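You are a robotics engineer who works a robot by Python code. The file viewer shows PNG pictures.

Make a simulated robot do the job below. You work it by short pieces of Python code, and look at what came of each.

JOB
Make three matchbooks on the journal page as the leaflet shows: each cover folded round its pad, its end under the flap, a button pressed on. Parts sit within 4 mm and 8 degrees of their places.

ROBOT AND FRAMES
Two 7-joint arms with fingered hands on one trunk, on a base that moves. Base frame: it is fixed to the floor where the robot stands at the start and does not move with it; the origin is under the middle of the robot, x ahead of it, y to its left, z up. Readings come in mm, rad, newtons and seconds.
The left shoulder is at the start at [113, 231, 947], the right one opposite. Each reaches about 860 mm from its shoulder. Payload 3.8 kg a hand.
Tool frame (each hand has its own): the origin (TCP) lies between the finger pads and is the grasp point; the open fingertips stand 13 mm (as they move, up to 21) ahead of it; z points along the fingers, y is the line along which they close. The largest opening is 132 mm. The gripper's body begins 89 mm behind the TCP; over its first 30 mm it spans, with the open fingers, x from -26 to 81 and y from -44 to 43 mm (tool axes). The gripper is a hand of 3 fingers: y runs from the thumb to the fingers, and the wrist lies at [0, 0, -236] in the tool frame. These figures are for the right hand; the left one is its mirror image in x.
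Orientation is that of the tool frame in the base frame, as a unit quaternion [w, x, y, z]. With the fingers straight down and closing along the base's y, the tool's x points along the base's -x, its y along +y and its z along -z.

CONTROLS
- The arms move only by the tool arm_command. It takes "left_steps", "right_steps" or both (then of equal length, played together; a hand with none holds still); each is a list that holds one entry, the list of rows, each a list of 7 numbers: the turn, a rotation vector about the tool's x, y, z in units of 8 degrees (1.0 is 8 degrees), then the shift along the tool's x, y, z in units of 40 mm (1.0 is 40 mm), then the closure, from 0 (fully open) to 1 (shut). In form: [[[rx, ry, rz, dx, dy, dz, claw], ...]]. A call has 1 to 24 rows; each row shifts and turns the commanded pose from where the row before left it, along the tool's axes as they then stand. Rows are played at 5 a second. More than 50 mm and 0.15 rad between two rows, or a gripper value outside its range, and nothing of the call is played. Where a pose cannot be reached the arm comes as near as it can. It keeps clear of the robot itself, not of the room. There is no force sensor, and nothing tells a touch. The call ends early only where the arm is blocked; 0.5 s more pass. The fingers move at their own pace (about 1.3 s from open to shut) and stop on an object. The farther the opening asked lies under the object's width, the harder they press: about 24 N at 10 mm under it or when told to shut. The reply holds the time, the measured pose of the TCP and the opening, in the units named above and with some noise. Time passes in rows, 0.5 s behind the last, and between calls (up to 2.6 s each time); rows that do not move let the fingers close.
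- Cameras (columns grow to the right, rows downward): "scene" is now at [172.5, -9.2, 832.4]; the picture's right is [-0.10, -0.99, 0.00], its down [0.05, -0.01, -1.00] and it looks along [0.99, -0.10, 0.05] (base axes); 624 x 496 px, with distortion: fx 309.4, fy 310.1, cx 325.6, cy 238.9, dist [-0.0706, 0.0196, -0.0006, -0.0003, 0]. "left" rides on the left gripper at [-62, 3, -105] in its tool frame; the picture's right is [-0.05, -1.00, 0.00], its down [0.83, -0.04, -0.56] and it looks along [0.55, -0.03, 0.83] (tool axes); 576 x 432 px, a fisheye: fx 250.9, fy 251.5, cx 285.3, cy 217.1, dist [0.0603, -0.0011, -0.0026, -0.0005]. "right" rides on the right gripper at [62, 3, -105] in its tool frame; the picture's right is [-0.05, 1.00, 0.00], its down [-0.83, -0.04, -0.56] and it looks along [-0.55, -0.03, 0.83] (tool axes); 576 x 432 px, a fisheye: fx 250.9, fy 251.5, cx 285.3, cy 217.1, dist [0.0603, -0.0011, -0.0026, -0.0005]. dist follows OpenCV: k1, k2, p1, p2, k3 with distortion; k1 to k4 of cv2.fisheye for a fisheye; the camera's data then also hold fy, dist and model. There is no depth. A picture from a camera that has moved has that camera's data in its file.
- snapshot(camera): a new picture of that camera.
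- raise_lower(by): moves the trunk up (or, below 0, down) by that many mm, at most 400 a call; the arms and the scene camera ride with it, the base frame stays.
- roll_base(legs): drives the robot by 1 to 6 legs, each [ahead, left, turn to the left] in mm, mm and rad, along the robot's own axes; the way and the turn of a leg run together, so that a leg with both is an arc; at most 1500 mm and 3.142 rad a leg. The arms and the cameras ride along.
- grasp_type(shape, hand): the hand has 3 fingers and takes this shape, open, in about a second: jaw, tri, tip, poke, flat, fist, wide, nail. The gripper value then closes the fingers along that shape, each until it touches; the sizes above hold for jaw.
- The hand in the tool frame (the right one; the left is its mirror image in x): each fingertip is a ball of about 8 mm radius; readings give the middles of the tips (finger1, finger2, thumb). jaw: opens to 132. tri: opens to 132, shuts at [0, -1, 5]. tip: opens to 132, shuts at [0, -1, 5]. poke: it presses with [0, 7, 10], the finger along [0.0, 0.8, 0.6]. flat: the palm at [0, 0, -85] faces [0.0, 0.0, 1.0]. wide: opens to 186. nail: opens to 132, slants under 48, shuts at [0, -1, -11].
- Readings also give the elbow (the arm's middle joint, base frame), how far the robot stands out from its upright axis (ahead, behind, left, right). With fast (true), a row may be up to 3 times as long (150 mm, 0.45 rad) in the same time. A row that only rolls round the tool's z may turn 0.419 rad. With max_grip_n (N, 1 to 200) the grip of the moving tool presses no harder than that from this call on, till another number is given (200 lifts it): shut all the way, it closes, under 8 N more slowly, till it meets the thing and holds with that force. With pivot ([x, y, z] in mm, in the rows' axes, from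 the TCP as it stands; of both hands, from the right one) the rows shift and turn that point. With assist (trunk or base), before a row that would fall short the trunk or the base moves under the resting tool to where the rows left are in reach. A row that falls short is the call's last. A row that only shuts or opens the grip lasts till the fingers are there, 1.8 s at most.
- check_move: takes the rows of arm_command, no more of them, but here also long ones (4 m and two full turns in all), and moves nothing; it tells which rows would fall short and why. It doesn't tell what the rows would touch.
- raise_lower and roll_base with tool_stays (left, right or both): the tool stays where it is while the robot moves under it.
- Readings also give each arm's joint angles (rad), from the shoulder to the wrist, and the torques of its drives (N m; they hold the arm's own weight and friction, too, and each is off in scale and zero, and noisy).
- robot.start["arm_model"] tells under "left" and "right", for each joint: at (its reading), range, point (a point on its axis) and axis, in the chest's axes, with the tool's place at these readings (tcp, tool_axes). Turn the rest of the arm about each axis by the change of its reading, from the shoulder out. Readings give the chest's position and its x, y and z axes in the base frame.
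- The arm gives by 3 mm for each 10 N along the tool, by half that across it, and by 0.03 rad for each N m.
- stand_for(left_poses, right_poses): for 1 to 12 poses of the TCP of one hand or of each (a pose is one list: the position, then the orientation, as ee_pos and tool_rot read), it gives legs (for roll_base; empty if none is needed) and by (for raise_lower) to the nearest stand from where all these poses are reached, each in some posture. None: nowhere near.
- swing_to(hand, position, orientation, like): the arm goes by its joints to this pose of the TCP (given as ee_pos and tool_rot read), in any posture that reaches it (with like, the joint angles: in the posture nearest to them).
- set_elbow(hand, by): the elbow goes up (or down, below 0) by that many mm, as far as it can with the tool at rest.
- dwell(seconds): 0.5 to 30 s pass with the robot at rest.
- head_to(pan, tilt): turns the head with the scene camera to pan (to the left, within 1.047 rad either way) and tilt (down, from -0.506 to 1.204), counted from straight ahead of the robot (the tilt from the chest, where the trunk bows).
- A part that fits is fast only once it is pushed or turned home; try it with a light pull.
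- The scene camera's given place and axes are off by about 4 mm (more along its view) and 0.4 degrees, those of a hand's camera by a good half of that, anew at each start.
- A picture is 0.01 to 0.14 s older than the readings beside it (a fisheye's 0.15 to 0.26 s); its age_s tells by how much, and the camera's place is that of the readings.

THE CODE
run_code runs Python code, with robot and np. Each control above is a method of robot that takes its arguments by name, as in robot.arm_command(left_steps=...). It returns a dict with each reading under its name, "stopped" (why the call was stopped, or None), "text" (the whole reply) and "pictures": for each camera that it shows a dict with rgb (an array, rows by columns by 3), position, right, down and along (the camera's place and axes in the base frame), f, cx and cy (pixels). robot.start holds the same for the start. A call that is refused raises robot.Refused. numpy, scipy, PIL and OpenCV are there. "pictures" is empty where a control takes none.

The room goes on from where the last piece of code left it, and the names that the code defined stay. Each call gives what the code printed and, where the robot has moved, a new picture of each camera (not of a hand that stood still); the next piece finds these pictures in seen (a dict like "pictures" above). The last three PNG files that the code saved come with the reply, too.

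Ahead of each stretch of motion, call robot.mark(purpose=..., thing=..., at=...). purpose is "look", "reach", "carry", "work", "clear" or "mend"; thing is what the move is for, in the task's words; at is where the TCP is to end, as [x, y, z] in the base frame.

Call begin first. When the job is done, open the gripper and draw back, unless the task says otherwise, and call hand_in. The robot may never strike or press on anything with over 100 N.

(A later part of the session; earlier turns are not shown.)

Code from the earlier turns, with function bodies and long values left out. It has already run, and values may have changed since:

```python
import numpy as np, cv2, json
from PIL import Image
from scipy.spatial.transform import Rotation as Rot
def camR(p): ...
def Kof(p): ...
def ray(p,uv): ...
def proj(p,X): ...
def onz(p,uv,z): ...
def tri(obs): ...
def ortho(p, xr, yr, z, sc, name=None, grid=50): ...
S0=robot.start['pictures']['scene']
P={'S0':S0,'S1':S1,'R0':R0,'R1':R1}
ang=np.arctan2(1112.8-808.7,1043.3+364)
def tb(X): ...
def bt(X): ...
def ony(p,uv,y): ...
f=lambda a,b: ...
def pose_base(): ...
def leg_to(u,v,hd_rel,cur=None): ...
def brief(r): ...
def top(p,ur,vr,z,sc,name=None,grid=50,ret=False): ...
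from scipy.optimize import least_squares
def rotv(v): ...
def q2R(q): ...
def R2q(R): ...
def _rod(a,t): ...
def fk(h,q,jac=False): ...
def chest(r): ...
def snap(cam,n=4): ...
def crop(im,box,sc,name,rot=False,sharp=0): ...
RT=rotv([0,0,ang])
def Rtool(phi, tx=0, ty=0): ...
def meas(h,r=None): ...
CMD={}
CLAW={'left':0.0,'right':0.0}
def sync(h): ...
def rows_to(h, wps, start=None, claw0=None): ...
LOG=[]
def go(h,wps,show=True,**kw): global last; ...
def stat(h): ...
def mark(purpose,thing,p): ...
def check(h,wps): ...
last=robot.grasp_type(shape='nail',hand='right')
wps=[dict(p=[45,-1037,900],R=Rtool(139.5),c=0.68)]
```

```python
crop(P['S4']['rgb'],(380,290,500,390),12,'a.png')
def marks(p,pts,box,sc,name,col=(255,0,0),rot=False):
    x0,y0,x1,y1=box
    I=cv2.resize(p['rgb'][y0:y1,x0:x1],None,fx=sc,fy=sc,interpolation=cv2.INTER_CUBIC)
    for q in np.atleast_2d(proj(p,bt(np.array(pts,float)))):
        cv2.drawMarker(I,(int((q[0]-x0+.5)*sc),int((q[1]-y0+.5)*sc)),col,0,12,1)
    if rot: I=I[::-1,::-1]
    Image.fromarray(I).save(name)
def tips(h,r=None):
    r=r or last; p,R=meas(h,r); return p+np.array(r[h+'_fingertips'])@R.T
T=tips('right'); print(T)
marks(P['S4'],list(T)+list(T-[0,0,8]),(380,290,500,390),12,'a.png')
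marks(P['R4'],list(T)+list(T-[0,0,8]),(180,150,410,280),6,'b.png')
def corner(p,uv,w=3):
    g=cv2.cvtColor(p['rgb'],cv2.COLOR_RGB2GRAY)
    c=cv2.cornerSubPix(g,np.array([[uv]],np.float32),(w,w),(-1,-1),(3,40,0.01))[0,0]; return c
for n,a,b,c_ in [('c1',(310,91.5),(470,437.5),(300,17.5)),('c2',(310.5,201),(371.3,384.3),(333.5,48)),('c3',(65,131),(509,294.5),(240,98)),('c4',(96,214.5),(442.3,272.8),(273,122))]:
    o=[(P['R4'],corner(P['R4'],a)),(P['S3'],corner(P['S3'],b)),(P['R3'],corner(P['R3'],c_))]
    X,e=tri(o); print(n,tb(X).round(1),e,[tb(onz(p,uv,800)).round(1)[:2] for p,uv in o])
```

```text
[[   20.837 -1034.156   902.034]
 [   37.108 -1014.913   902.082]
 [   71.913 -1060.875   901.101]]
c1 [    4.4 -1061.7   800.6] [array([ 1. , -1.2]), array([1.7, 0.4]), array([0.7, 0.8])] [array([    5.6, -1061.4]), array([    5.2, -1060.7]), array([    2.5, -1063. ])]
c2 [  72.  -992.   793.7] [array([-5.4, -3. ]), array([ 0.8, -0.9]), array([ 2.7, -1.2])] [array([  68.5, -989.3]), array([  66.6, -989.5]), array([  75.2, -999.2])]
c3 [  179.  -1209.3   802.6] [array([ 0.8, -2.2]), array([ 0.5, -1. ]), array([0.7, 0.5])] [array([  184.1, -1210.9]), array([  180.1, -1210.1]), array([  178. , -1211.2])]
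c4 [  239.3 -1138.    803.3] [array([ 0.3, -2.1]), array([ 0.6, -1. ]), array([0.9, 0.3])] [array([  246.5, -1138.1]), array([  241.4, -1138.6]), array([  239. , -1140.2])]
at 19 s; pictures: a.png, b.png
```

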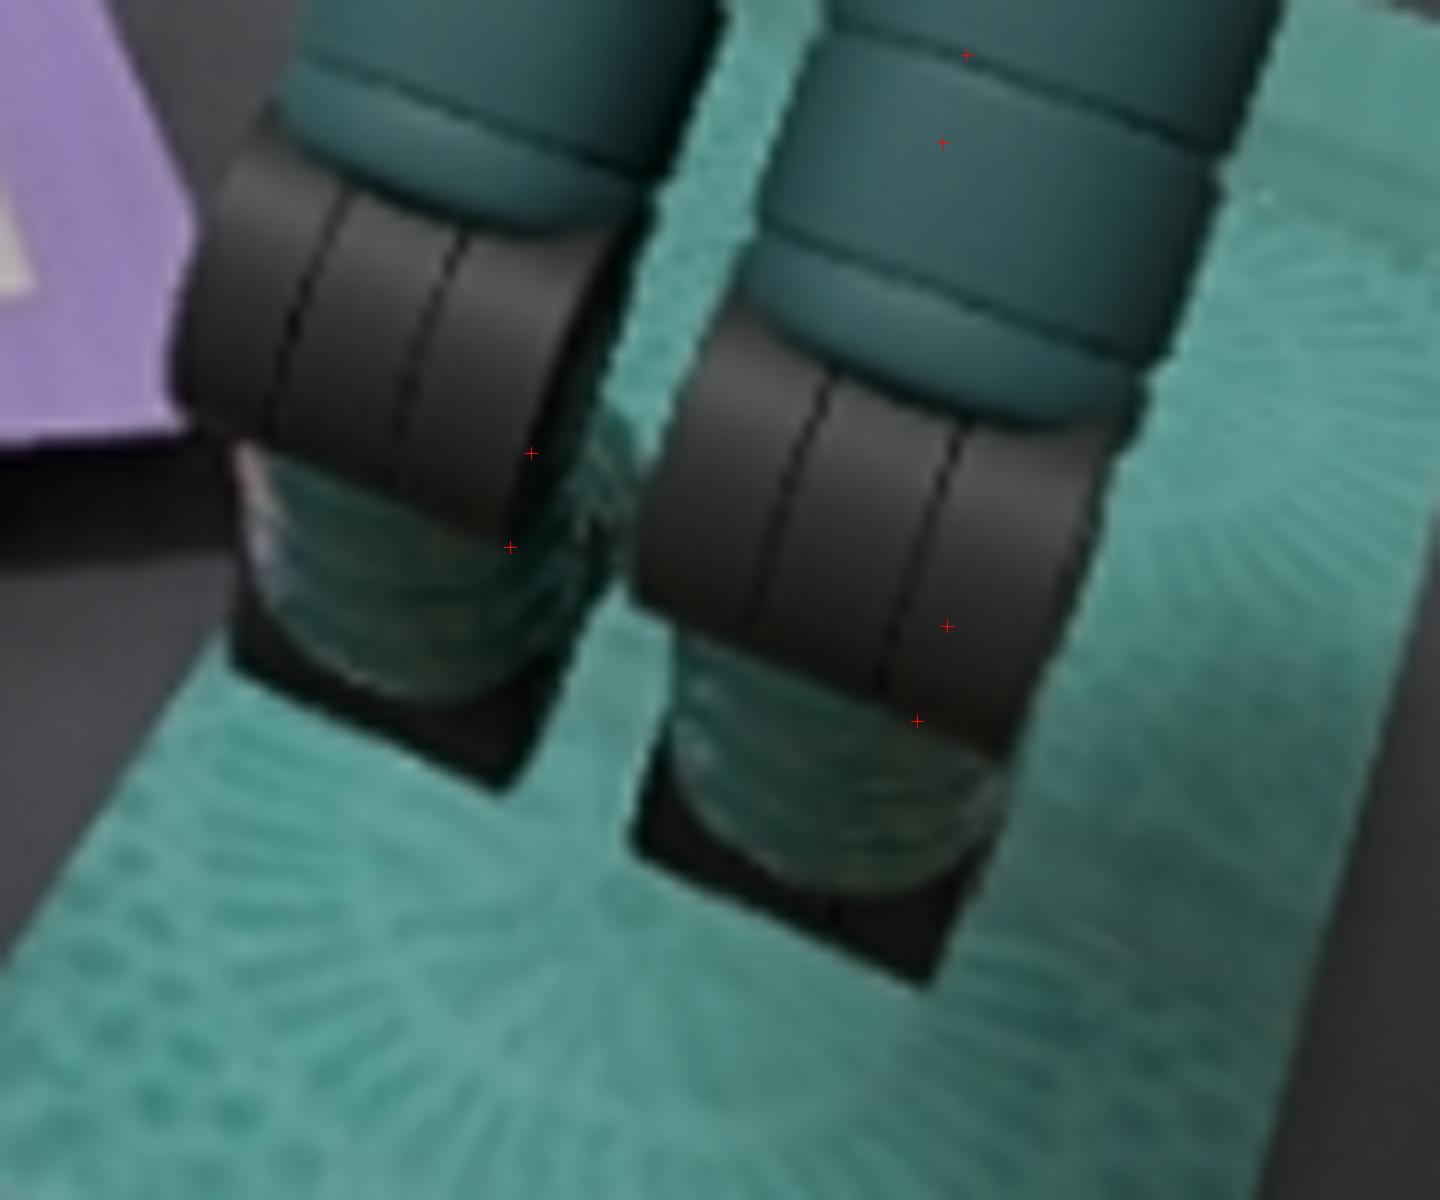

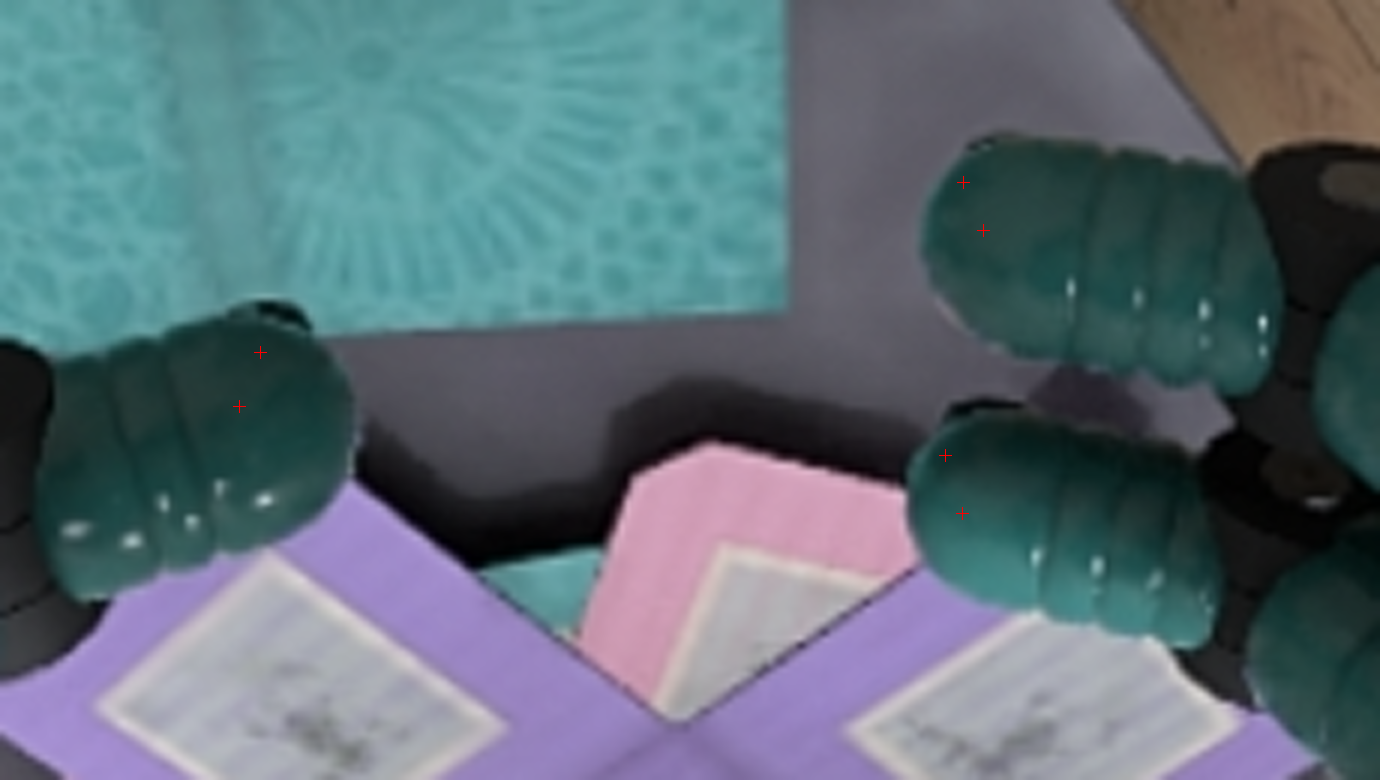

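```python
mark('look','teal cover',[50,-1041,890])
ims=[]
for o in (50,62,78,98):
    go('right',[dict(c=1-o/132)])
    p=snap('right',1); P['N%d'%o]=p
    ims.append(cv2.resize(p['rgb'][130:290,110:490],None,fx=2,fy=2,interpolation=cv2.INTER_CUBIC)[::-1,::-1])
Image.fromarray(np.vstack([np.hstack(ims[:2]),np.hstack(ims[2:])])).save('a.png')
```

```text
t 19.4 right tcp [   49.2 -1042.2   891.3] err [-0.8 -1.2  1.3] roterr [-0.2 -0.1 -0.1] open 49.9 tips [[12.3, 33.5, -9.2], [-12.6, 33.1, -9.0], [-0.3, -33.8, -10.4]] 
   q [1.67, 0.956, -1.649, 2.07, 1.541, -1.208, -0.984] tau [13.2, 2.82, 6.3, 1.23, -0.23, -0.03, 0.08] elbow [  -14. -1310.  1238.] chest [-337. -918. 1182.]
t 20.4 right tcp [   49.2 -1042.1   891.1] err [-0.8 -1.1  1.1] roterr [-0.4 -0.  -0.1] open 61.8 tips [[12.0, 38.7, -0.9], [-11.6, 39.4, -1.5], [0.2, -39.9, -3.3]] 
   q [1.67, 0.956, -1.649, 2.07, 1.541, -1.208, -0.984] tau [13.92, 3.24, 6.38, 1.4, -0.18, -0.03, 0.06] elbow [  -14. -1310.  1238.] chest [-337. -918. 1182.]
t 21.2 right tcp [   49.2 -1042.1   891.2] err [-0.8 -1.1  1.2] roterr [-0.4 -0.  -0.1] open 77.9 tips [[12.3, 47.1, 4.3], [-11.9, 46.7, 5.0], [-0.1, -47.7, 4.5]] 
   q [1.67, 0.956, -1.649, 2.07, 1.541, -1.208, -0.984] tau [13.74, 3.53, 6.4, 1.41, -0.15, -0.03, 0.13] elbow [  -14. -1310.  1238.] chest [-337. -918. 1182.]
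t 22.2 right tcp [   49.2 -1042.1   891.2] err [-0.8 -1.1  1.2] roterr [-0.4 -0.  -0.1] open 94.2 tips [[11.3, 56.6, 5.4], [-11.4, 56.3, 5.2], [-0.6, -57.3, 4.9]] 
   q [1.67, 0.956, -1.649, 2.07, 1.541, -1.208, -0.984] tau [13.67, 3.29, 6.38, 1.44, -0.16, -0.02, 0.11] elbow [  -14. -1310.  1238.] chest [-337. -918. 1182.]
at 22 s; pictures: scene, right, a.png
```

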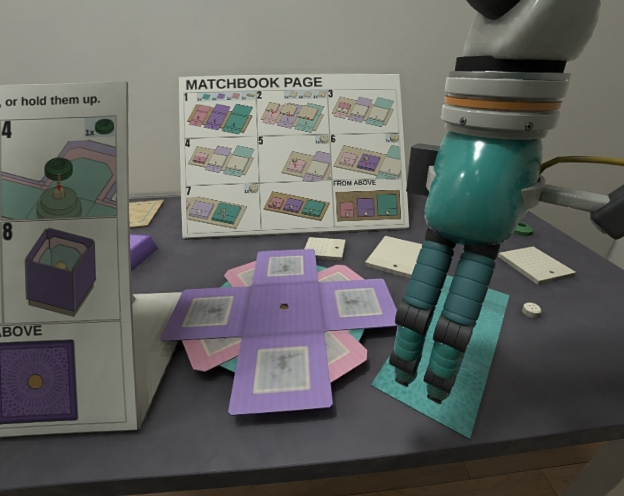

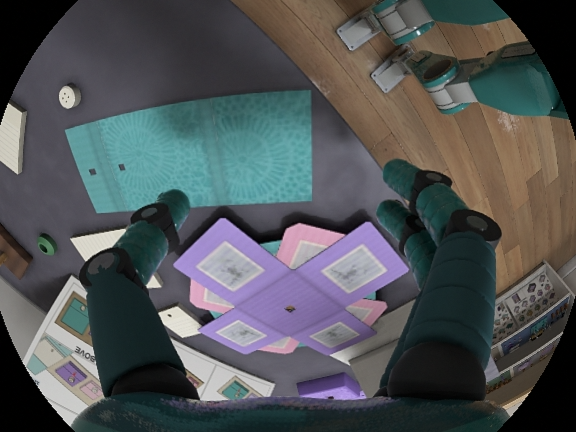

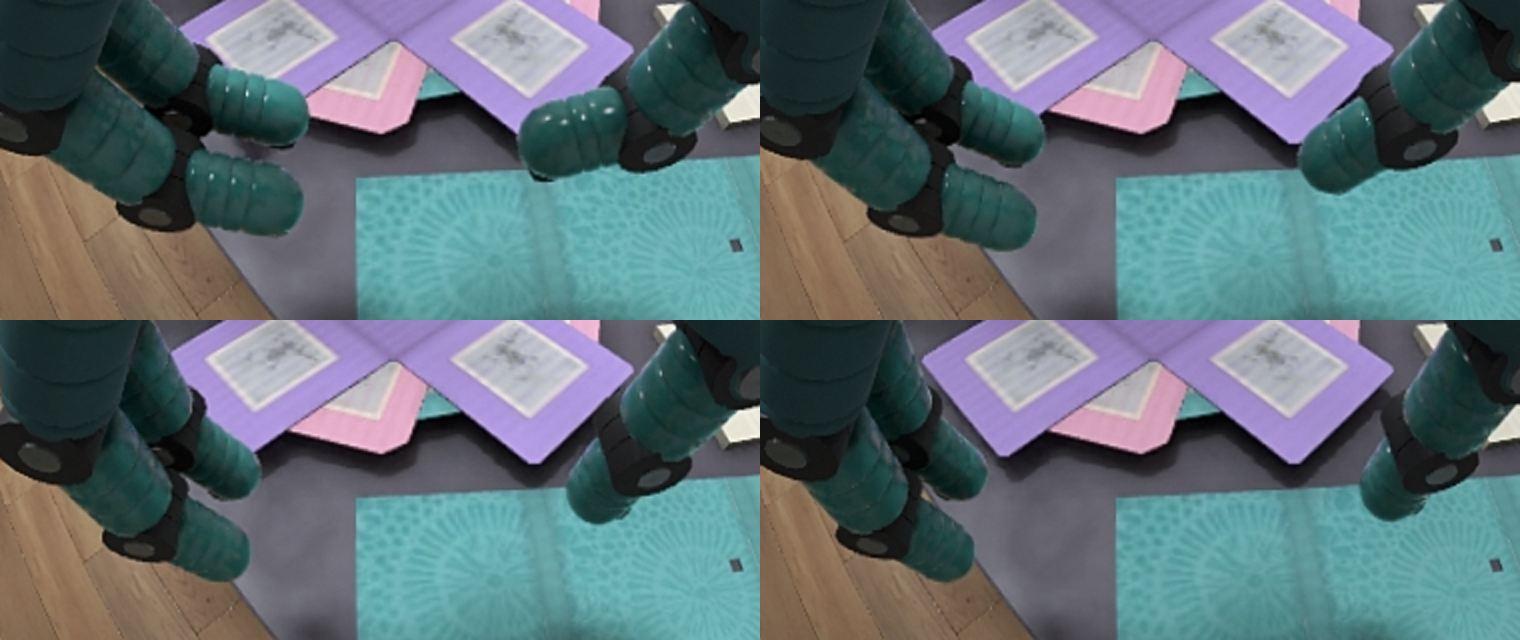

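```python
P['S5']=snap('scene',5); P['R5']=snap('right',4)
last5=last
T=tips('right'); print(T)
marks(P['S5'],list(T)+list(T-[0,0,8]),(375,310,495,415),12,'a.png')
A=cv2.resize(P['R5']['rgb'][145:245,365:445],None,fx=10,fy=10,interpolation=cv2.INTER_CUBIC)
B=cv2.resize(P['R5']['rgb'][170:270,130:200],None,fx=10,fy=10,interpolation=cv2.INTER_CUBIC)
I=np.hstack([B,A]).astype(float); Image.fromarray((255*(I/255)**0.6).astype(np.uint8)).save('b.png')
crop((255*(S0['rgb']/255)**0.7).astype(np.uint8),(360,0,540,110),8,'c.png')
```

```text
[[   -1.124 -1013.883   885.62 ]
 [   13.877  -996.842   885.713]
 [   93.102 -1078.966   886.534]]
at 22 s; pictures: a.png, b.png, c.png
```

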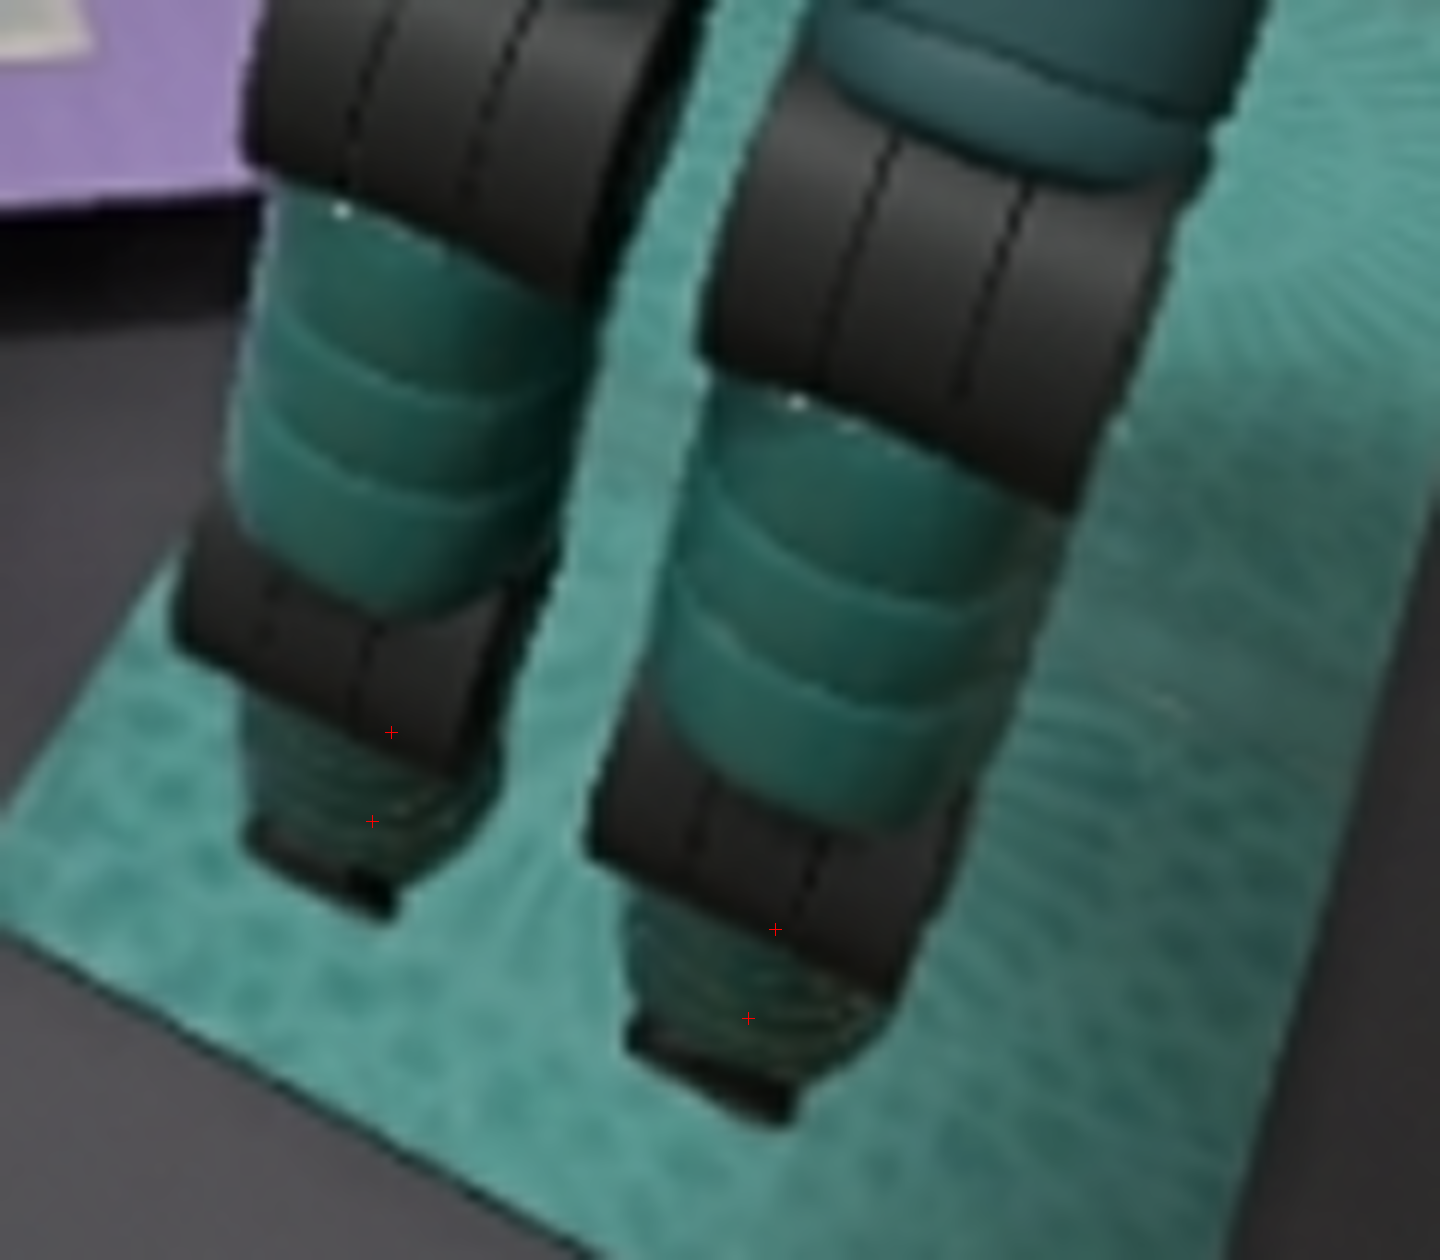

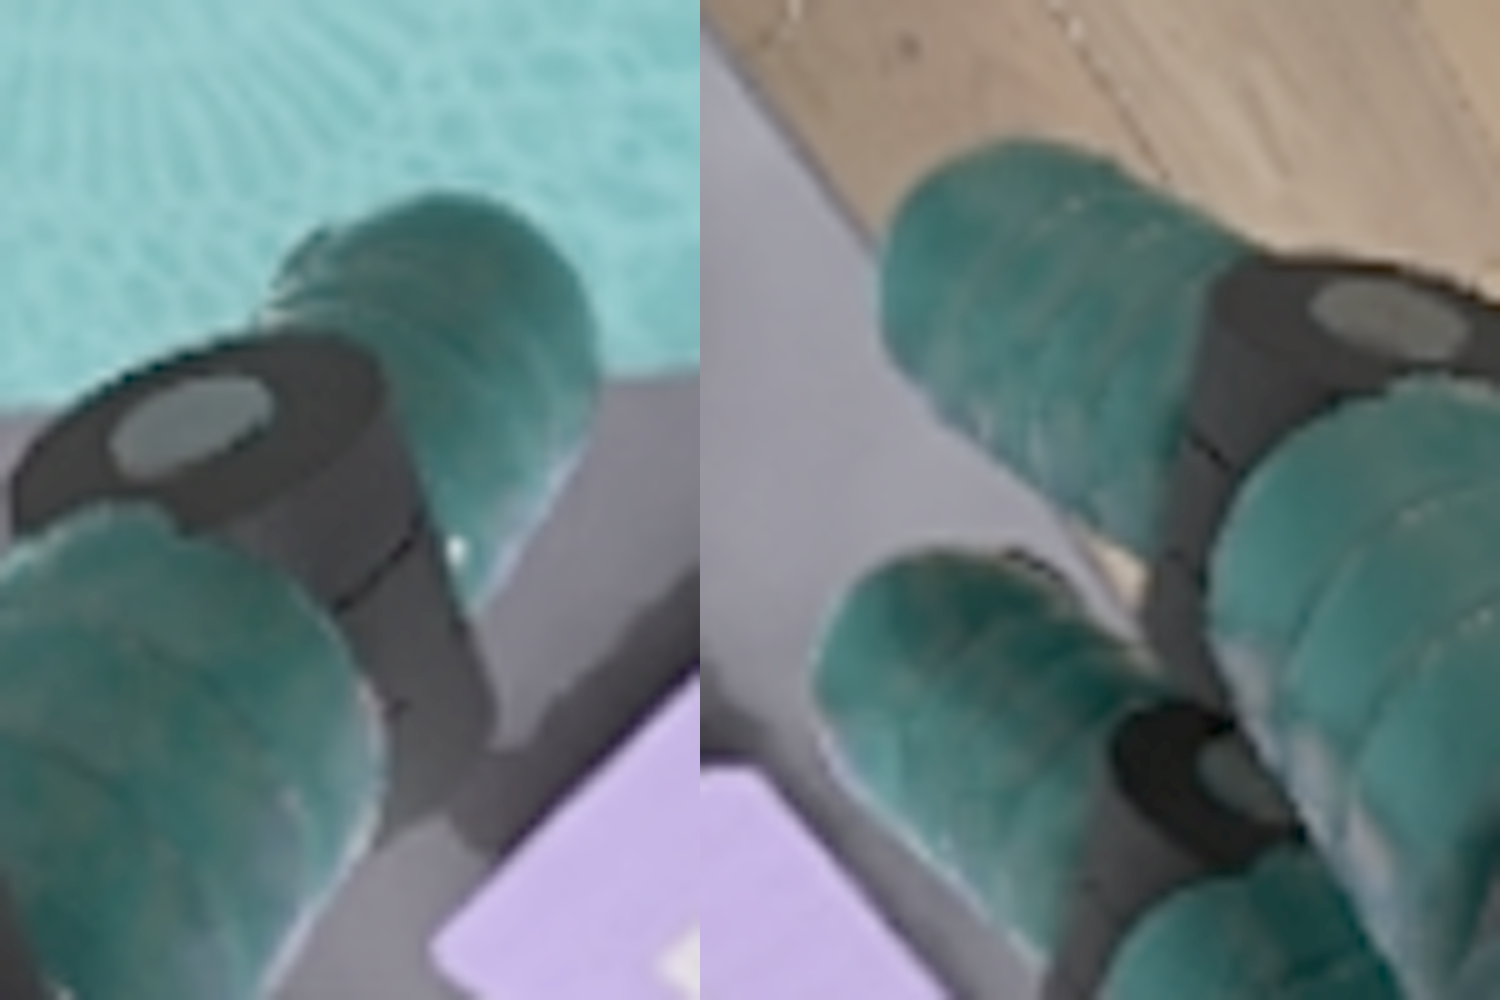

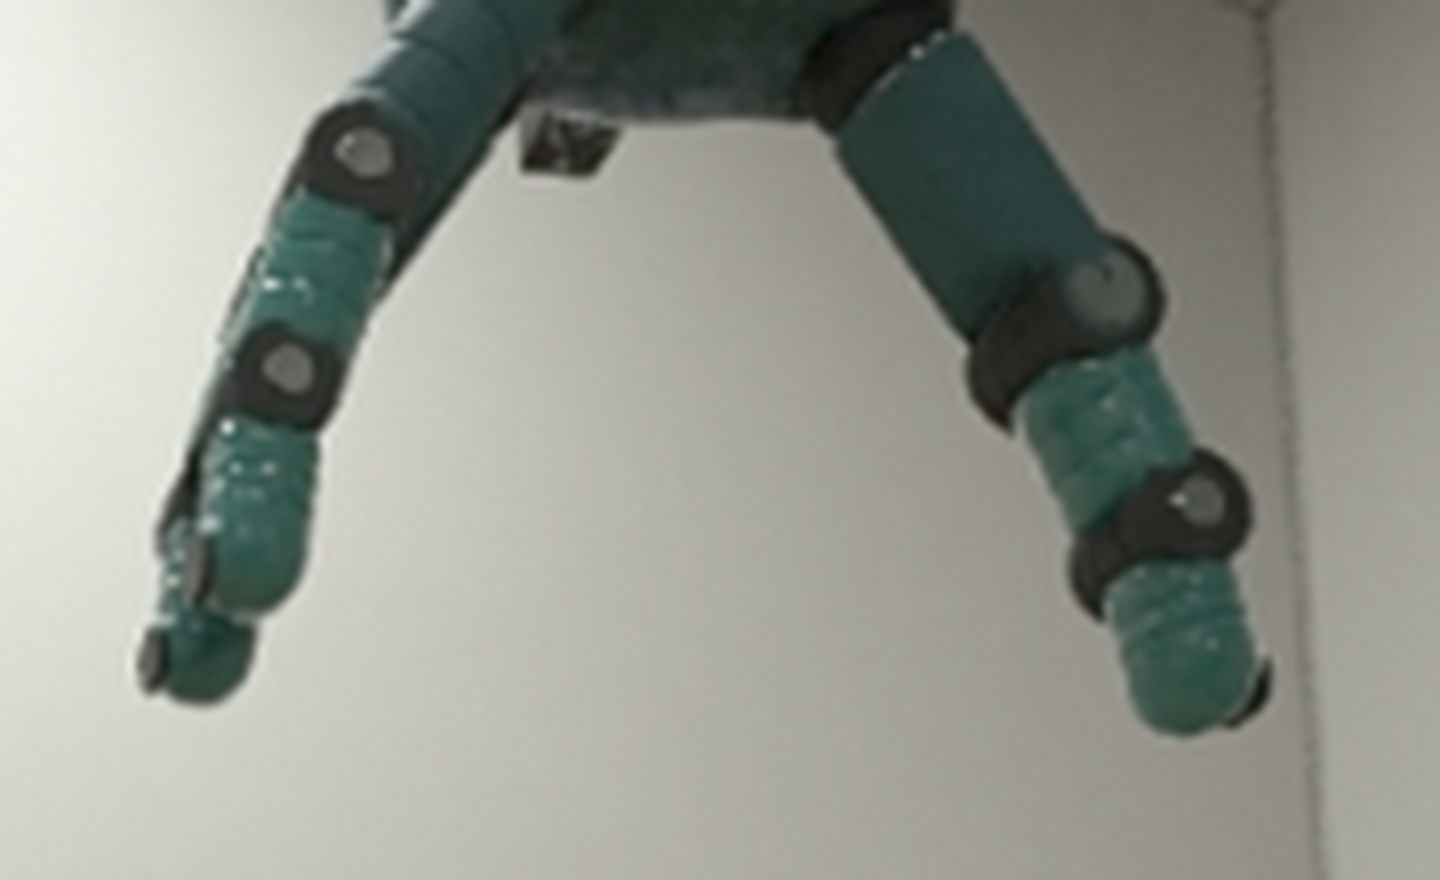

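```python
mark('reach','teal cover',[137,-1112,816])
go('right',[dict(p=[137,-1112,835],R=Rtool(229.5),c=1-82/132)])
P['R6']=snap('right',3); P['S6']=snap('scene',3)
top(P['R6'],(0,260),(-1240,-980),802,4,'a.png',20)
print(tips('right'))
```

```text
t 25.0 right tcp [  136.4 -1111.4   835.4] err [-0.6  0.6  0.4] roterr [-0.2  0.4 -0. ] open 81.9 tips [[12.9, 49.4, 4.5], [-11.7, 48.9, 4.5], [-0.1, -50.3, 4.3]] 
   q [1.553, 0.977, -1.698, 1.717, 1.574, -1.115, -2.953] tau [15.68, 4.45, 6.7, 1.29, -0.3, -0.06, 0.15] elbow [  -20. -1330.  1201.] chest [-337. -918. 1182.]
[[  114.103 -1157.331   831.205]
 [   95.734 -1140.96    831.26 ]
 [  169.031 -1073.118   830.759]]
at 25 s; pictures: scene, right, a.png
```

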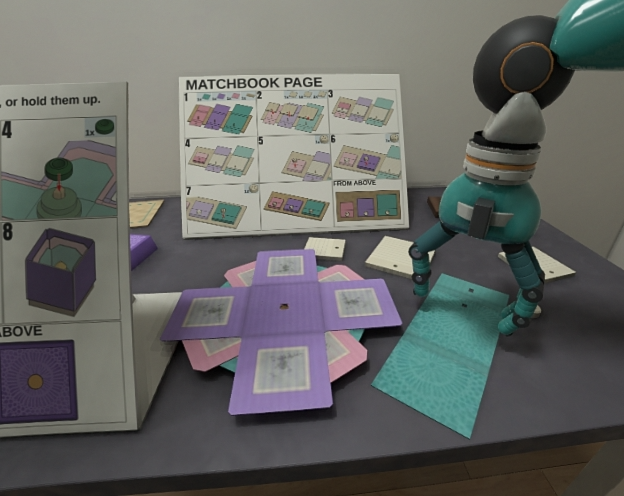

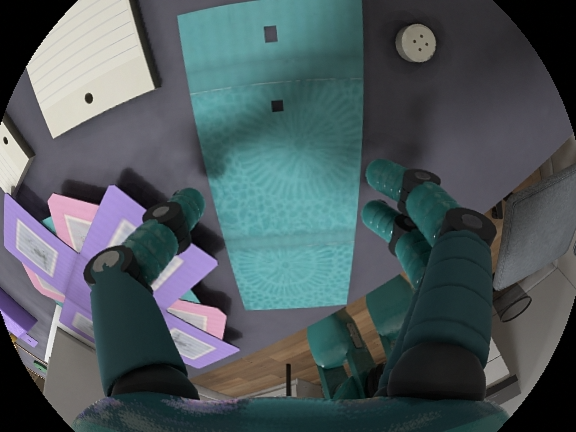

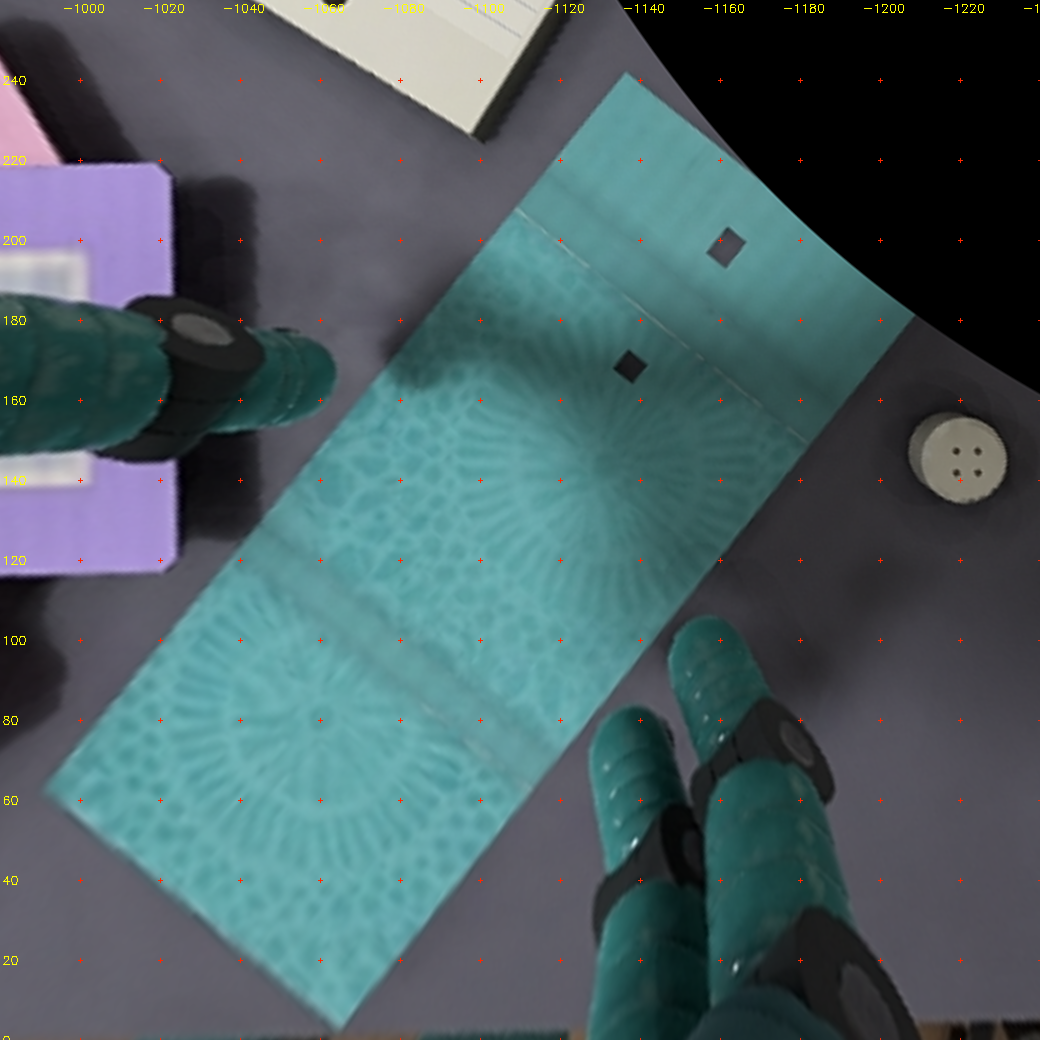

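```python
from scipy.ndimage import map_coordinates
def samp(p,X):
    uv=proj(p,bt(X)); im=p['rgb'].astype(np.float32)
    return np.stack([map_coordinates(im[...,k],[uv[...,1],uv[...,0]],order=1,mode='constant') for k in range(3)],-1)
def fit_edge(p,A,B,w=7,t0=0.06,t1=0.94,n=40,up=(0,0,1)):
    A=np.array(A,float);B=np.array(B,float); d=(B-A)/np.linalg.norm(B-A); nn=np.cross(up,d); nn/=np.linalg.norm(nn)
    ts=np.linspace(t0,t1,n); s=np.arange(-w,w+.01,0.1)
    X=A+ts[:,None,None]*(B-A)+s[None,:,None]*nn
    I=samp(p,X); g=np.linalg.norm(np.gradient(cv2.GaussianBlur(I,(0,0),sigmaX=4,sigmaY=0.01),axis=1),axis=-1)
    k=g.argmax(1); off=[]
    for i in range(n):
        gi=np.clip(g[i]-0.5*g[i,k[i]],0,None); gi[np.abs(s-s[k[i]])>3]=0; off.append((gi*s).sum()/(gi.sum()+1e-9))
    off=np.array(off); best=None; rng=np.random.default_rng(0)
    for it in range(200):
        i,j=rng.choice(n,2,replace=False); c=np.polyfit(ts[[i,j]],off[[i,j]],1); inl=np.abs(np.polyval(c,ts)-off)<0.5
        if best is None or inl.sum()>best.sum(): best=inl
    c=np.polyfit(ts[best],off[best],1)
    return A+c[1]*nn,B+(c[0]+c[1])*nn,best.mean()
def isect(l1,l2):
    a,b=l1[0],l1[1]-l1[0]; c,d=l2[0],l2[1]-l2[0]
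    t=np.linalg.lstsq(np.stack([b,-d],1),c-a,rcond=None)[0]; return a+t[0]*b
def fit_quad(p,Q,z,w=6):
    Q=np.c_[np.array(Q,float)[:,:2],np.full(4,z)]
    for it in range(2):
        L=[fit_edge(p,Q[i],Q[(i+1)%4],w if it==0 else 3) for i in range(4)]
        Q=np.array([isect(L[i-1],L[i]) for i in range(4)])
    return Q,[round(l[2],2) for l in L]
def blob(p,c,z,r=5,dark=True):
    c=np.array(c[:2],float)
    for it in range(3):
        g=np.arange(-r,r+.01,0.2); U,V=np.meshgrid(g,g,indexing='ij')
        I=samp(p,np.stack([c[0]+U,c[1]+V,np.full(U.shape,z)],-1)); rr=np.hypot(U,V)
        bg=np.median(I[(rr>r*0.85)&(rr<=r)],0); dd=np.linalg.norm(I-bg,axis=-1)*(rr<=r); w=np.clip(dd-0.4*dd.max(),0,0.3*dd.max())
        c=c+np.array([(w*U).sum(),(w*V).sum()])/w.sum()
    return np.array([c[0],c[1],z])
Q0=[(240,-1138),(180,-1209),(4,-1063),(65,-991)]
OBS=[]
for k in ('R2','R3','R4','R6','S3','L3'):
    Q,q=fit_quad(P[k],Q0,802,8); h1=blob(P[k],(197,-1162),802,7); h2=blob(P[k],(167,-1138),802,7)
    print(k,Q[:,:2].round(1).tolist(),q,h1[:2].round(1),h2[:2].round(1),'len',[round(np.linalg.norm(Q[i]-Q[i-1]),1) for i in range(4)])
    for n,X in zip(['t0','t1','t2','t3','th1','th2'],list(Q)+[h1,h2]): OBS.append((k,n,proj(P[k],bt(X))))
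```

```text
R2 [[240.2, -1143.2], [179.8, -1214.5], [6.0, -1066.1], [66.7, -994.4]] [np.float64(0.8), np.float64(0.7), np.float64(0.88), np.float64(0.72)] [  195.9 -1166.5] [  167.3 -1142.5] len [np.float64(228.6), np.float64(93.5), np.float64(228.5), np.float64(94.0)]
R3 [[238.9, -1140.0], [177.9, -1211.4], [4.7, -1062.7], [65.5, -991.4]] [np.float64(1.0), np.float64(1.0), np.float64(1.0), np.float64(1.0)] [  194.6 -1163.8] [  165.5 -1138.9] len [np.float64(228.3), np.float64(93.9), np.float64(228.2), np.float64(93.7)]
R4 [[244.0, -1137.6], [182.1, -1209.9], [5.7, -1061.8], [66.6, -989.1]] [np.float64(1.0), np.float64(1.0), np.float64(1.0), np.float64(0.65)] [  198.8 -1161.8] [  169.4 -1137. ] len [np.float64(231.3), np.float64(95.1), np.float64(230.3), np.float64(94.8)]
R6 [[242.6, -1136.8], [180.6, -1208.0], [2.8, -1064.9], [63.0, -990.8]] [np.float64(0.62), np.float64(1.0), np.float64(0.92), np.float64(1.0)] [  198.2 -1161.5] [  168.4 -1137.4] len [np.float64(231.5), np.float64(94.4), np.float64(228.2), np.float64(95.4)]
S3 [[238.3, -1136.5], [178.0, -1208.3], [4.3, -1059.9], [64.9, -988.6]] [np.float64(0.85), np.float64(1.0), np.float64(1.0), np.float64(1.0)] [  194.2 -1160.4] [  165.4 -1135.6] len [np.float64(227.9), np.float64(93.8), np.float64(228.5), np.float64(93.6)]
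L3 [[238.8, -1132.8], [179.0, -1203.9], [7.1, -1058.1], [66.8, -987.5]] [np.float64(1.0), np.float64(1.0), np.float64(0.98), np.float64(0.9)] [  195.1 -1156.6] [  166.5 -1132.4] len [np.float64(225.2), np.float64(92.9), np.float64(225.4), np.float64(92.5)]
at 25 s; pictures: none, as the robot has not moved
```

```python
def addquad(name,keys,Q0,z,w=8):
    for k in keys:
        Q,q=fit_quad(P[k],Q0,z,w); print(name,k,Q[:,:2].round(1).tolist(),np.array(q),np.round([np.linalg.norm(Q[i]-Q[i-1]) for i in range(4)],1))
        for i,X in enumerate(Q): OBS.append((k,name+str(i),proj(P[k],bt(X))))
addquad('PL',['R3','S3','L3'],[(353,-1081),(303,-1156),(225,-1102),(274,-1029)],809,4)
addquad('PM',['R3','S3'],[(276,-1254),(288,-1328),(208,-1341),(197,-1267)],809,4)
for k in ('R3','R4','R6','S3','R2'):
    X=blob(P[k],(259,-1071),809,8); print('padhole',k,X); OBS.append((k,'PLh',proj(P[k],bt(X))))
for k in ('R3','R4','S3','L3'):
    X=blob(P[k],(171,-903),822,11); print('xhole',k,X); OBS.append((k,'Xh',proj(P[k],bt(X))))
CAL={c:np.zeros(6) for c in 'RSL'}
def adj(p,d):
    q=dict(p); R=camR(p); q['position']=p['position']+R@d[:3]; R2=R@rotv(d[3:]/1000)
    q['right'],q['down'],q['along']=R2.T; return q
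def BA(OBS,plane=(),verbose=True,extra=None):
    keys=sorted({o[0] for o in OBS}); names=sorted({o[1] for o in OBS})
    names=[n for n in names if n in plane or sum(o[1]==n for o in OBS)>1]
    OB=[o for o in OBS if o[1] in names]
    X0=[]
    for n in names:
        o=[(P[k],uv) for k,m,uv in OB if m==n]
        X0.append(tb(onz(o[0][0],o[0][1],802)) if n in plane else tb(tri(o)[0]))
    x0=np.r_[np.zeros(18),803.,np.zeros(6*len(keys)),np.ravel(X0)]
    sig={'R':np.r_[[2.]*3,[4.]*3],'L':np.r_[[2.]*3,[4.]*3],'S':np.r_[4,4,6,[7.]*3]}
    def un(x):
        return {c:x[6*i:6*i+6] for i,c in enumerate('RSL')},x[18],x[19:19+6*len(keys)].reshape(-1,6),x[19+6*len(keys):].reshape(-1,3)
    def res(x):
        cal,zt,dp,X=un(x); r=[cal[c]/sig[c] for c in 'RSL']+[(dp/np.r_[[.4]*3,[1.5]*3]).ravel()]
        for i,k in enumerate(keys):
            p=adj(P[k],cal[k[0]]+dp[i]); ob=[o for o in OB if o[0]==k]
            r.append(((proj(p,bt(X[[names.index(o[1]) for o in ob]]))-np.array([o[2] for o in ob]))/0.4).ravel())
        r.append(np.array([(X[i,2]-zt)/0.1 for i,n in enumerate(names) if n in plane]))
        if extra: r.append(extra(cal,zt,dict(zip(names,X))))
        return np.concatenate(r)
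    s=least_squares(res,x0,loss='soft_l1',f_scale=1.5); cal,zt,dp,X=un(s.x)
    sd=np.sqrt(np.diag(np.linalg.inv(s.jac.T@s.jac)))
    if verbose:
        print('cost',s.cost,len(s.fun)-len(x0),'zt',zt,sd[18])
        for i,c in enumerate('RSL'): print(c,cal[c].round(1),sd[6*i:6*i+6].round(1))
        for n,x in zip(names,X): print(n,x.round(1))
    return cal,zt,dict(zip(names,X))
PLANE=['t0','t1','t2','t3','th1','th2']
cal,ZT,PTS=BA(OBS,PLANE)
```

```text
PL R3 [[352.6, -1082.2], [302.4, -1157.1], [221.6, -1103.2], [271.5, -1028.4]] [0.95 0.98 0.88 0.9 ] [97.3 90.2 97.1 89.9]
PL S3 [[350.9, -1078.7], [301.4, -1153.3], [221.0, -1100.1], [270.4, -1025.4]] [0.7  1.   0.98 1.  ] [96.6 89.5 96.4 89.5]
PL L3 [[351.1, -1075.5], [301.9, -1150.3], [222.0, -1097.5], [271.7, -1023.2]] [1. 1. 1. 1.] [95.  89.5 95.8 89.4]
PM R3 [[274.4, -1253.2], [287.6, -1326.7], [207.7, -1341.3], [194.8, -1266.5]] [0.75 0.85 0.88 0.92] [80.7 74.6 81.3 75.9]
PM S3 [[274.6, -1250.5], [287.8, -1324.3], [207.9, -1338.0], [194.9, -1264.1]] [0.85 0.98 1.   1.  ] [80.9 75.  81.  75. ]
padhole R3 [  256.151 -1072.114   809.   ]
padhole R4 [  268.789 -1070.157   809.   ]
padhole R6 [  257.61  -1068.183   809.   ]
padhole S3 [  254.927 -1068.526   809.   ]
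padhole R2 [  258.147 -1074.842   809.   ]
xhole R3 [ 170.42  -907.638  822.   ]
xhole R4 [ 170.161 -905.509  822.   ]
xhole S3 [ 164.977 -904.866  822.   ]
xhole L3 [ 170.288 -902.731  822.   ]
cost 59.67334449409307 87 zt 801.1737798384455 2.10404196435683
R [-0.6  0.2  3.   2.2  2.4  4.5] [0.7 1.3 1.7 1.9 2.2 2.2]
S [ 3.2 -0.1  1.1  1.5 -5.7  3.6] [1.5 2.2 1.4 3.8 3.5 3.5]
L [-0.1  0.6 -1.9  0.5  1.5  1.3] [1.6 1.7 2.1 2.8 2.9 2.8]
PL0 [  353.1 -1079.1   808.3]
PL1 [  303.4 -1153.9   808.2]
PL2 [  222.8 -1100.7   808.4]
PL3 [  272.8 -1026.    808.3]
PLh [  256.6 -1069.7   808.8]
PM0 [  275.2 -1249.7   808.6]
PM1 [  288.3 -1322.7   808.5]
PM2 [  209.2 -1337.2   807.9]
PM3 [  195.8 -1263.2   808.5]
Xh [ 171.1 -905.2  818.3]
t0 [  240.7 -1136.9   801.2]
t1 [  178.7 -1206.9   801.2]
t2 [    6.  -1061.3   801.2]
t3 [  66.5 -989.8  801.2]
th1 [  196.5 -1160.7   801.2]
th2 [  167.4 -1136.3   801.2]
at 25 s; pictures: none, as the robot has not moved
```

```python
go('right',[dict(p=[137.2,-1111.6,818],c=1-80/132,step=10)])
for z in (815.5,813):
    go('right',[dict(p=[137.2,-1111.6,z])])
```

```text
t 25.8 right tcp [  136.1 -1112.    817.4] err [-1.1 -0.4 -0.6] roterr [-0.4  0.  -0.1] open 81.0 tips [[11.9, 47.5, 4.5], [-11.6, 47.5, 5.2], [-0.1, -50.3, 4.3]] 
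   q [1.524, 0.956, -1.705, 1.695, 1.548, -1.093, -2.948] tau [14.76, 4.04, 6.44, 1.13, -0.29, 0.05, 0.1] elbow [  -22. -1328.  1191.] chest [-337. -918. 1182.]
t 26.2 right tcp [  136.4 -1113.2   816. ] err [-0.8 -1.6  0.5] roterr [-0.4  0.  -0.1] open 81.0 tips [[11.9, 47.5, 4.5], [-11.6, 47.5, 5.2], [-0.1, -50.3, 4.3]] 
   q [1.52, 0.953, -1.705, 1.691, 1.545, -1.091, -2.948] tau [14.9, 4.06, 6.52, 1.07, -0.24, 0.01, 0.13] elbow [  -20. -1322.  1190.] chest [-337. -918. 1182.]
t 26.8 right tcp [  136.8 -1112.7   815. ] err [-0.4 -1.1  2. ] roterr [-0.4  0.  -0.1] open 81.0 tips [[11.9, 47.5, 4.5], [-11.6, 47.5, 5.2], [-0.1, -50.3, 4.3]] 
   q [1.515, 0.951, -1.707, 1.688, 1.543, -1.087, -2.948] tau [14.92, 3.8, 6.43, 1.05, -0.25, 0.02, 0.1] elbow [  -17. -1328.  1190.] chest [-337. -918. 1182.]
at 27 s; pictures: scene, right
```

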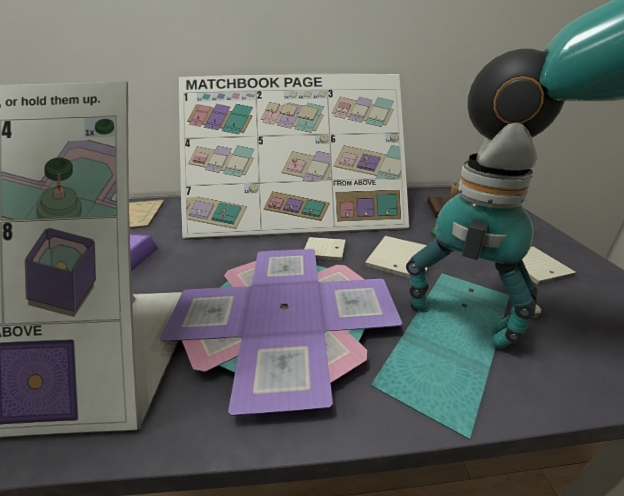

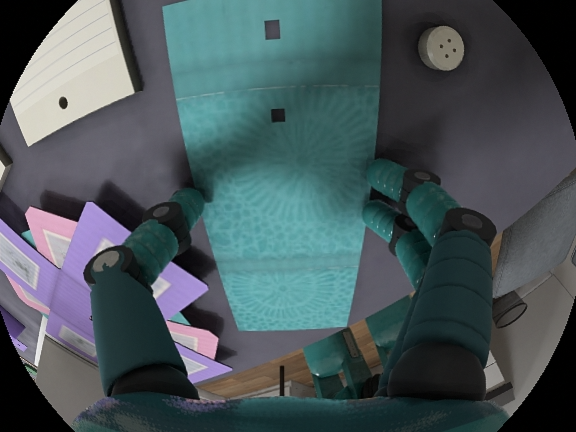

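```python
def Jac(h,r=None):
    r=r or last; p,R,pts,ax=fk(h,r[h+'_joint angles'],True); c,Rc=chest(r); M=RT.T@Rc
    return np.vstack([M@np.cross(ax,p-pts).T/1000,M@ax.T])
def force(h,r0,r=None):
    r=r or last; J=Jac(h,r); dt=np.array(r[h+'_joint torques'])-np.array(r0[h+'_joint torques'])
    w=1/np.array([.4,.4,.2,.2,.07,.07,.07])
    return -np.linalg.lstsq(J[:3].T*w[:,None],dt*w,rcond=None)[0]
free=last
for z in (811,809):
    go('right',[dict(p=[137.2,-1111.6,z])]); F=force('right',free); print('F',F.round(1))
    if F[2]>3.5: break
```

```text
t 27.1 right tcp [  136.9 -1112.6   814.6] err [-0.3 -1.   3.6] roterr [-0.4  0.  -0.1] open 81.0 tips [[11.9, 47.5, 4.5], [-11.6, 47.5, 5.2], [-0.1, -50.3, 4.3]] 
   q [1.513, 0.948, -1.707, 1.684, 1.541, -1.087, -2.948] tau [13.36, 3.53, 5.9, 0.86, -0.28, 0.13, 0.04] elbow [  -19. -1322.  1189.] chest [-338. -918. 1182.]
F [-0.5 -0.3  3. ]
t 27.7 right tcp [  136.1 -1110.6   812.9] err [-1.1  1.   3.9] roterr [-0.5  0.1 -0.1] open 80.9 tips [[11.7, 48.4, 5.2], [-12.0, 48.8, 4.9], [0.1, -48.5, 3.9]] 
   q [1.513, 0.944, -1.705, 1.679, 1.543, -1.089, -2.951] tau [11.41, 2.91, 4.48, 0.77, -0.33, 0.26, 0.04] elbow [  -17. -1323.  1186.] chest [-338. -917. 1182.]
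F [-1.  -0.5  8.4]
at 28 s; pictures: scene
```

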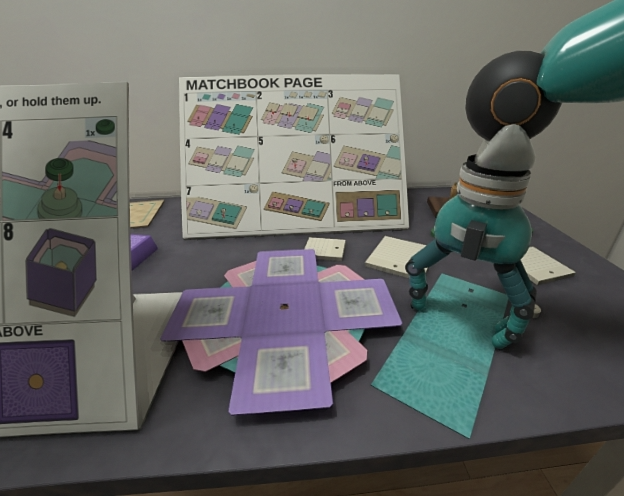

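```python
mark('work','teal cover',[137,-1112,812])
ims=[]
for o,z in ((70,809),(60,807)):
    go('right',[dict(p=[137.2,-1111.6,z],c=1-o/132,n=3),dict(n=1)]); print('F',force('right',free).round(1))
    p=snap('right',2); ims.append(cv2.resize(p['rgb'][70:290,120:460],None,fx=3,fy=3,interpolation=cv2.INTER_CUBIC))
Image.fromarray(np.vstack(ims)).save('a.png')
```

```text
t 29.2 right tcp [  137.1 -1111.4   814.2] err [-0.1  0.2  5.2] roterr [-0.5  0.1 -0.1] open 71.2 tips [[12.1, 44.0, 4.4], [-11.3, 45.3, 5.3], [-0.2, -43.0, 3.6]] 
   q [1.513, 0.946, -1.705, 1.682, 1.541, -1.091, -2.95] tau [11.76, 3.17, 4.51, 1.44, -0.29, 0.51, 0.11] elbow [  -13. -1324.  1190.] chest [-338. -917. 1182.]
F [-1.  -1.5  8.7]
t 30.1 right tcp [  137.4 -1111.3   814.1] err [0.2 0.3 7.1] roterr [-0.5  0.1 -0.1] open 70.8 tips [[12.1, 44.0, 4.4], [-11.3, 45.3, 5.3], [-0.2, -43.0, 3.6]] 
   q [1.513, 0.946, -1.705, 1.681, 1.541, -1.089, -2.95] tau [11.75, 2.21, 4.21, 0.85, -0.37, 0.48, 0.08] elbow [  -13. -1324.  1190.] chest [-338. -917. 1182.]
F [-1.5 -1.3  9.8]
at 30 s; pictures: scene, right, a.png
```

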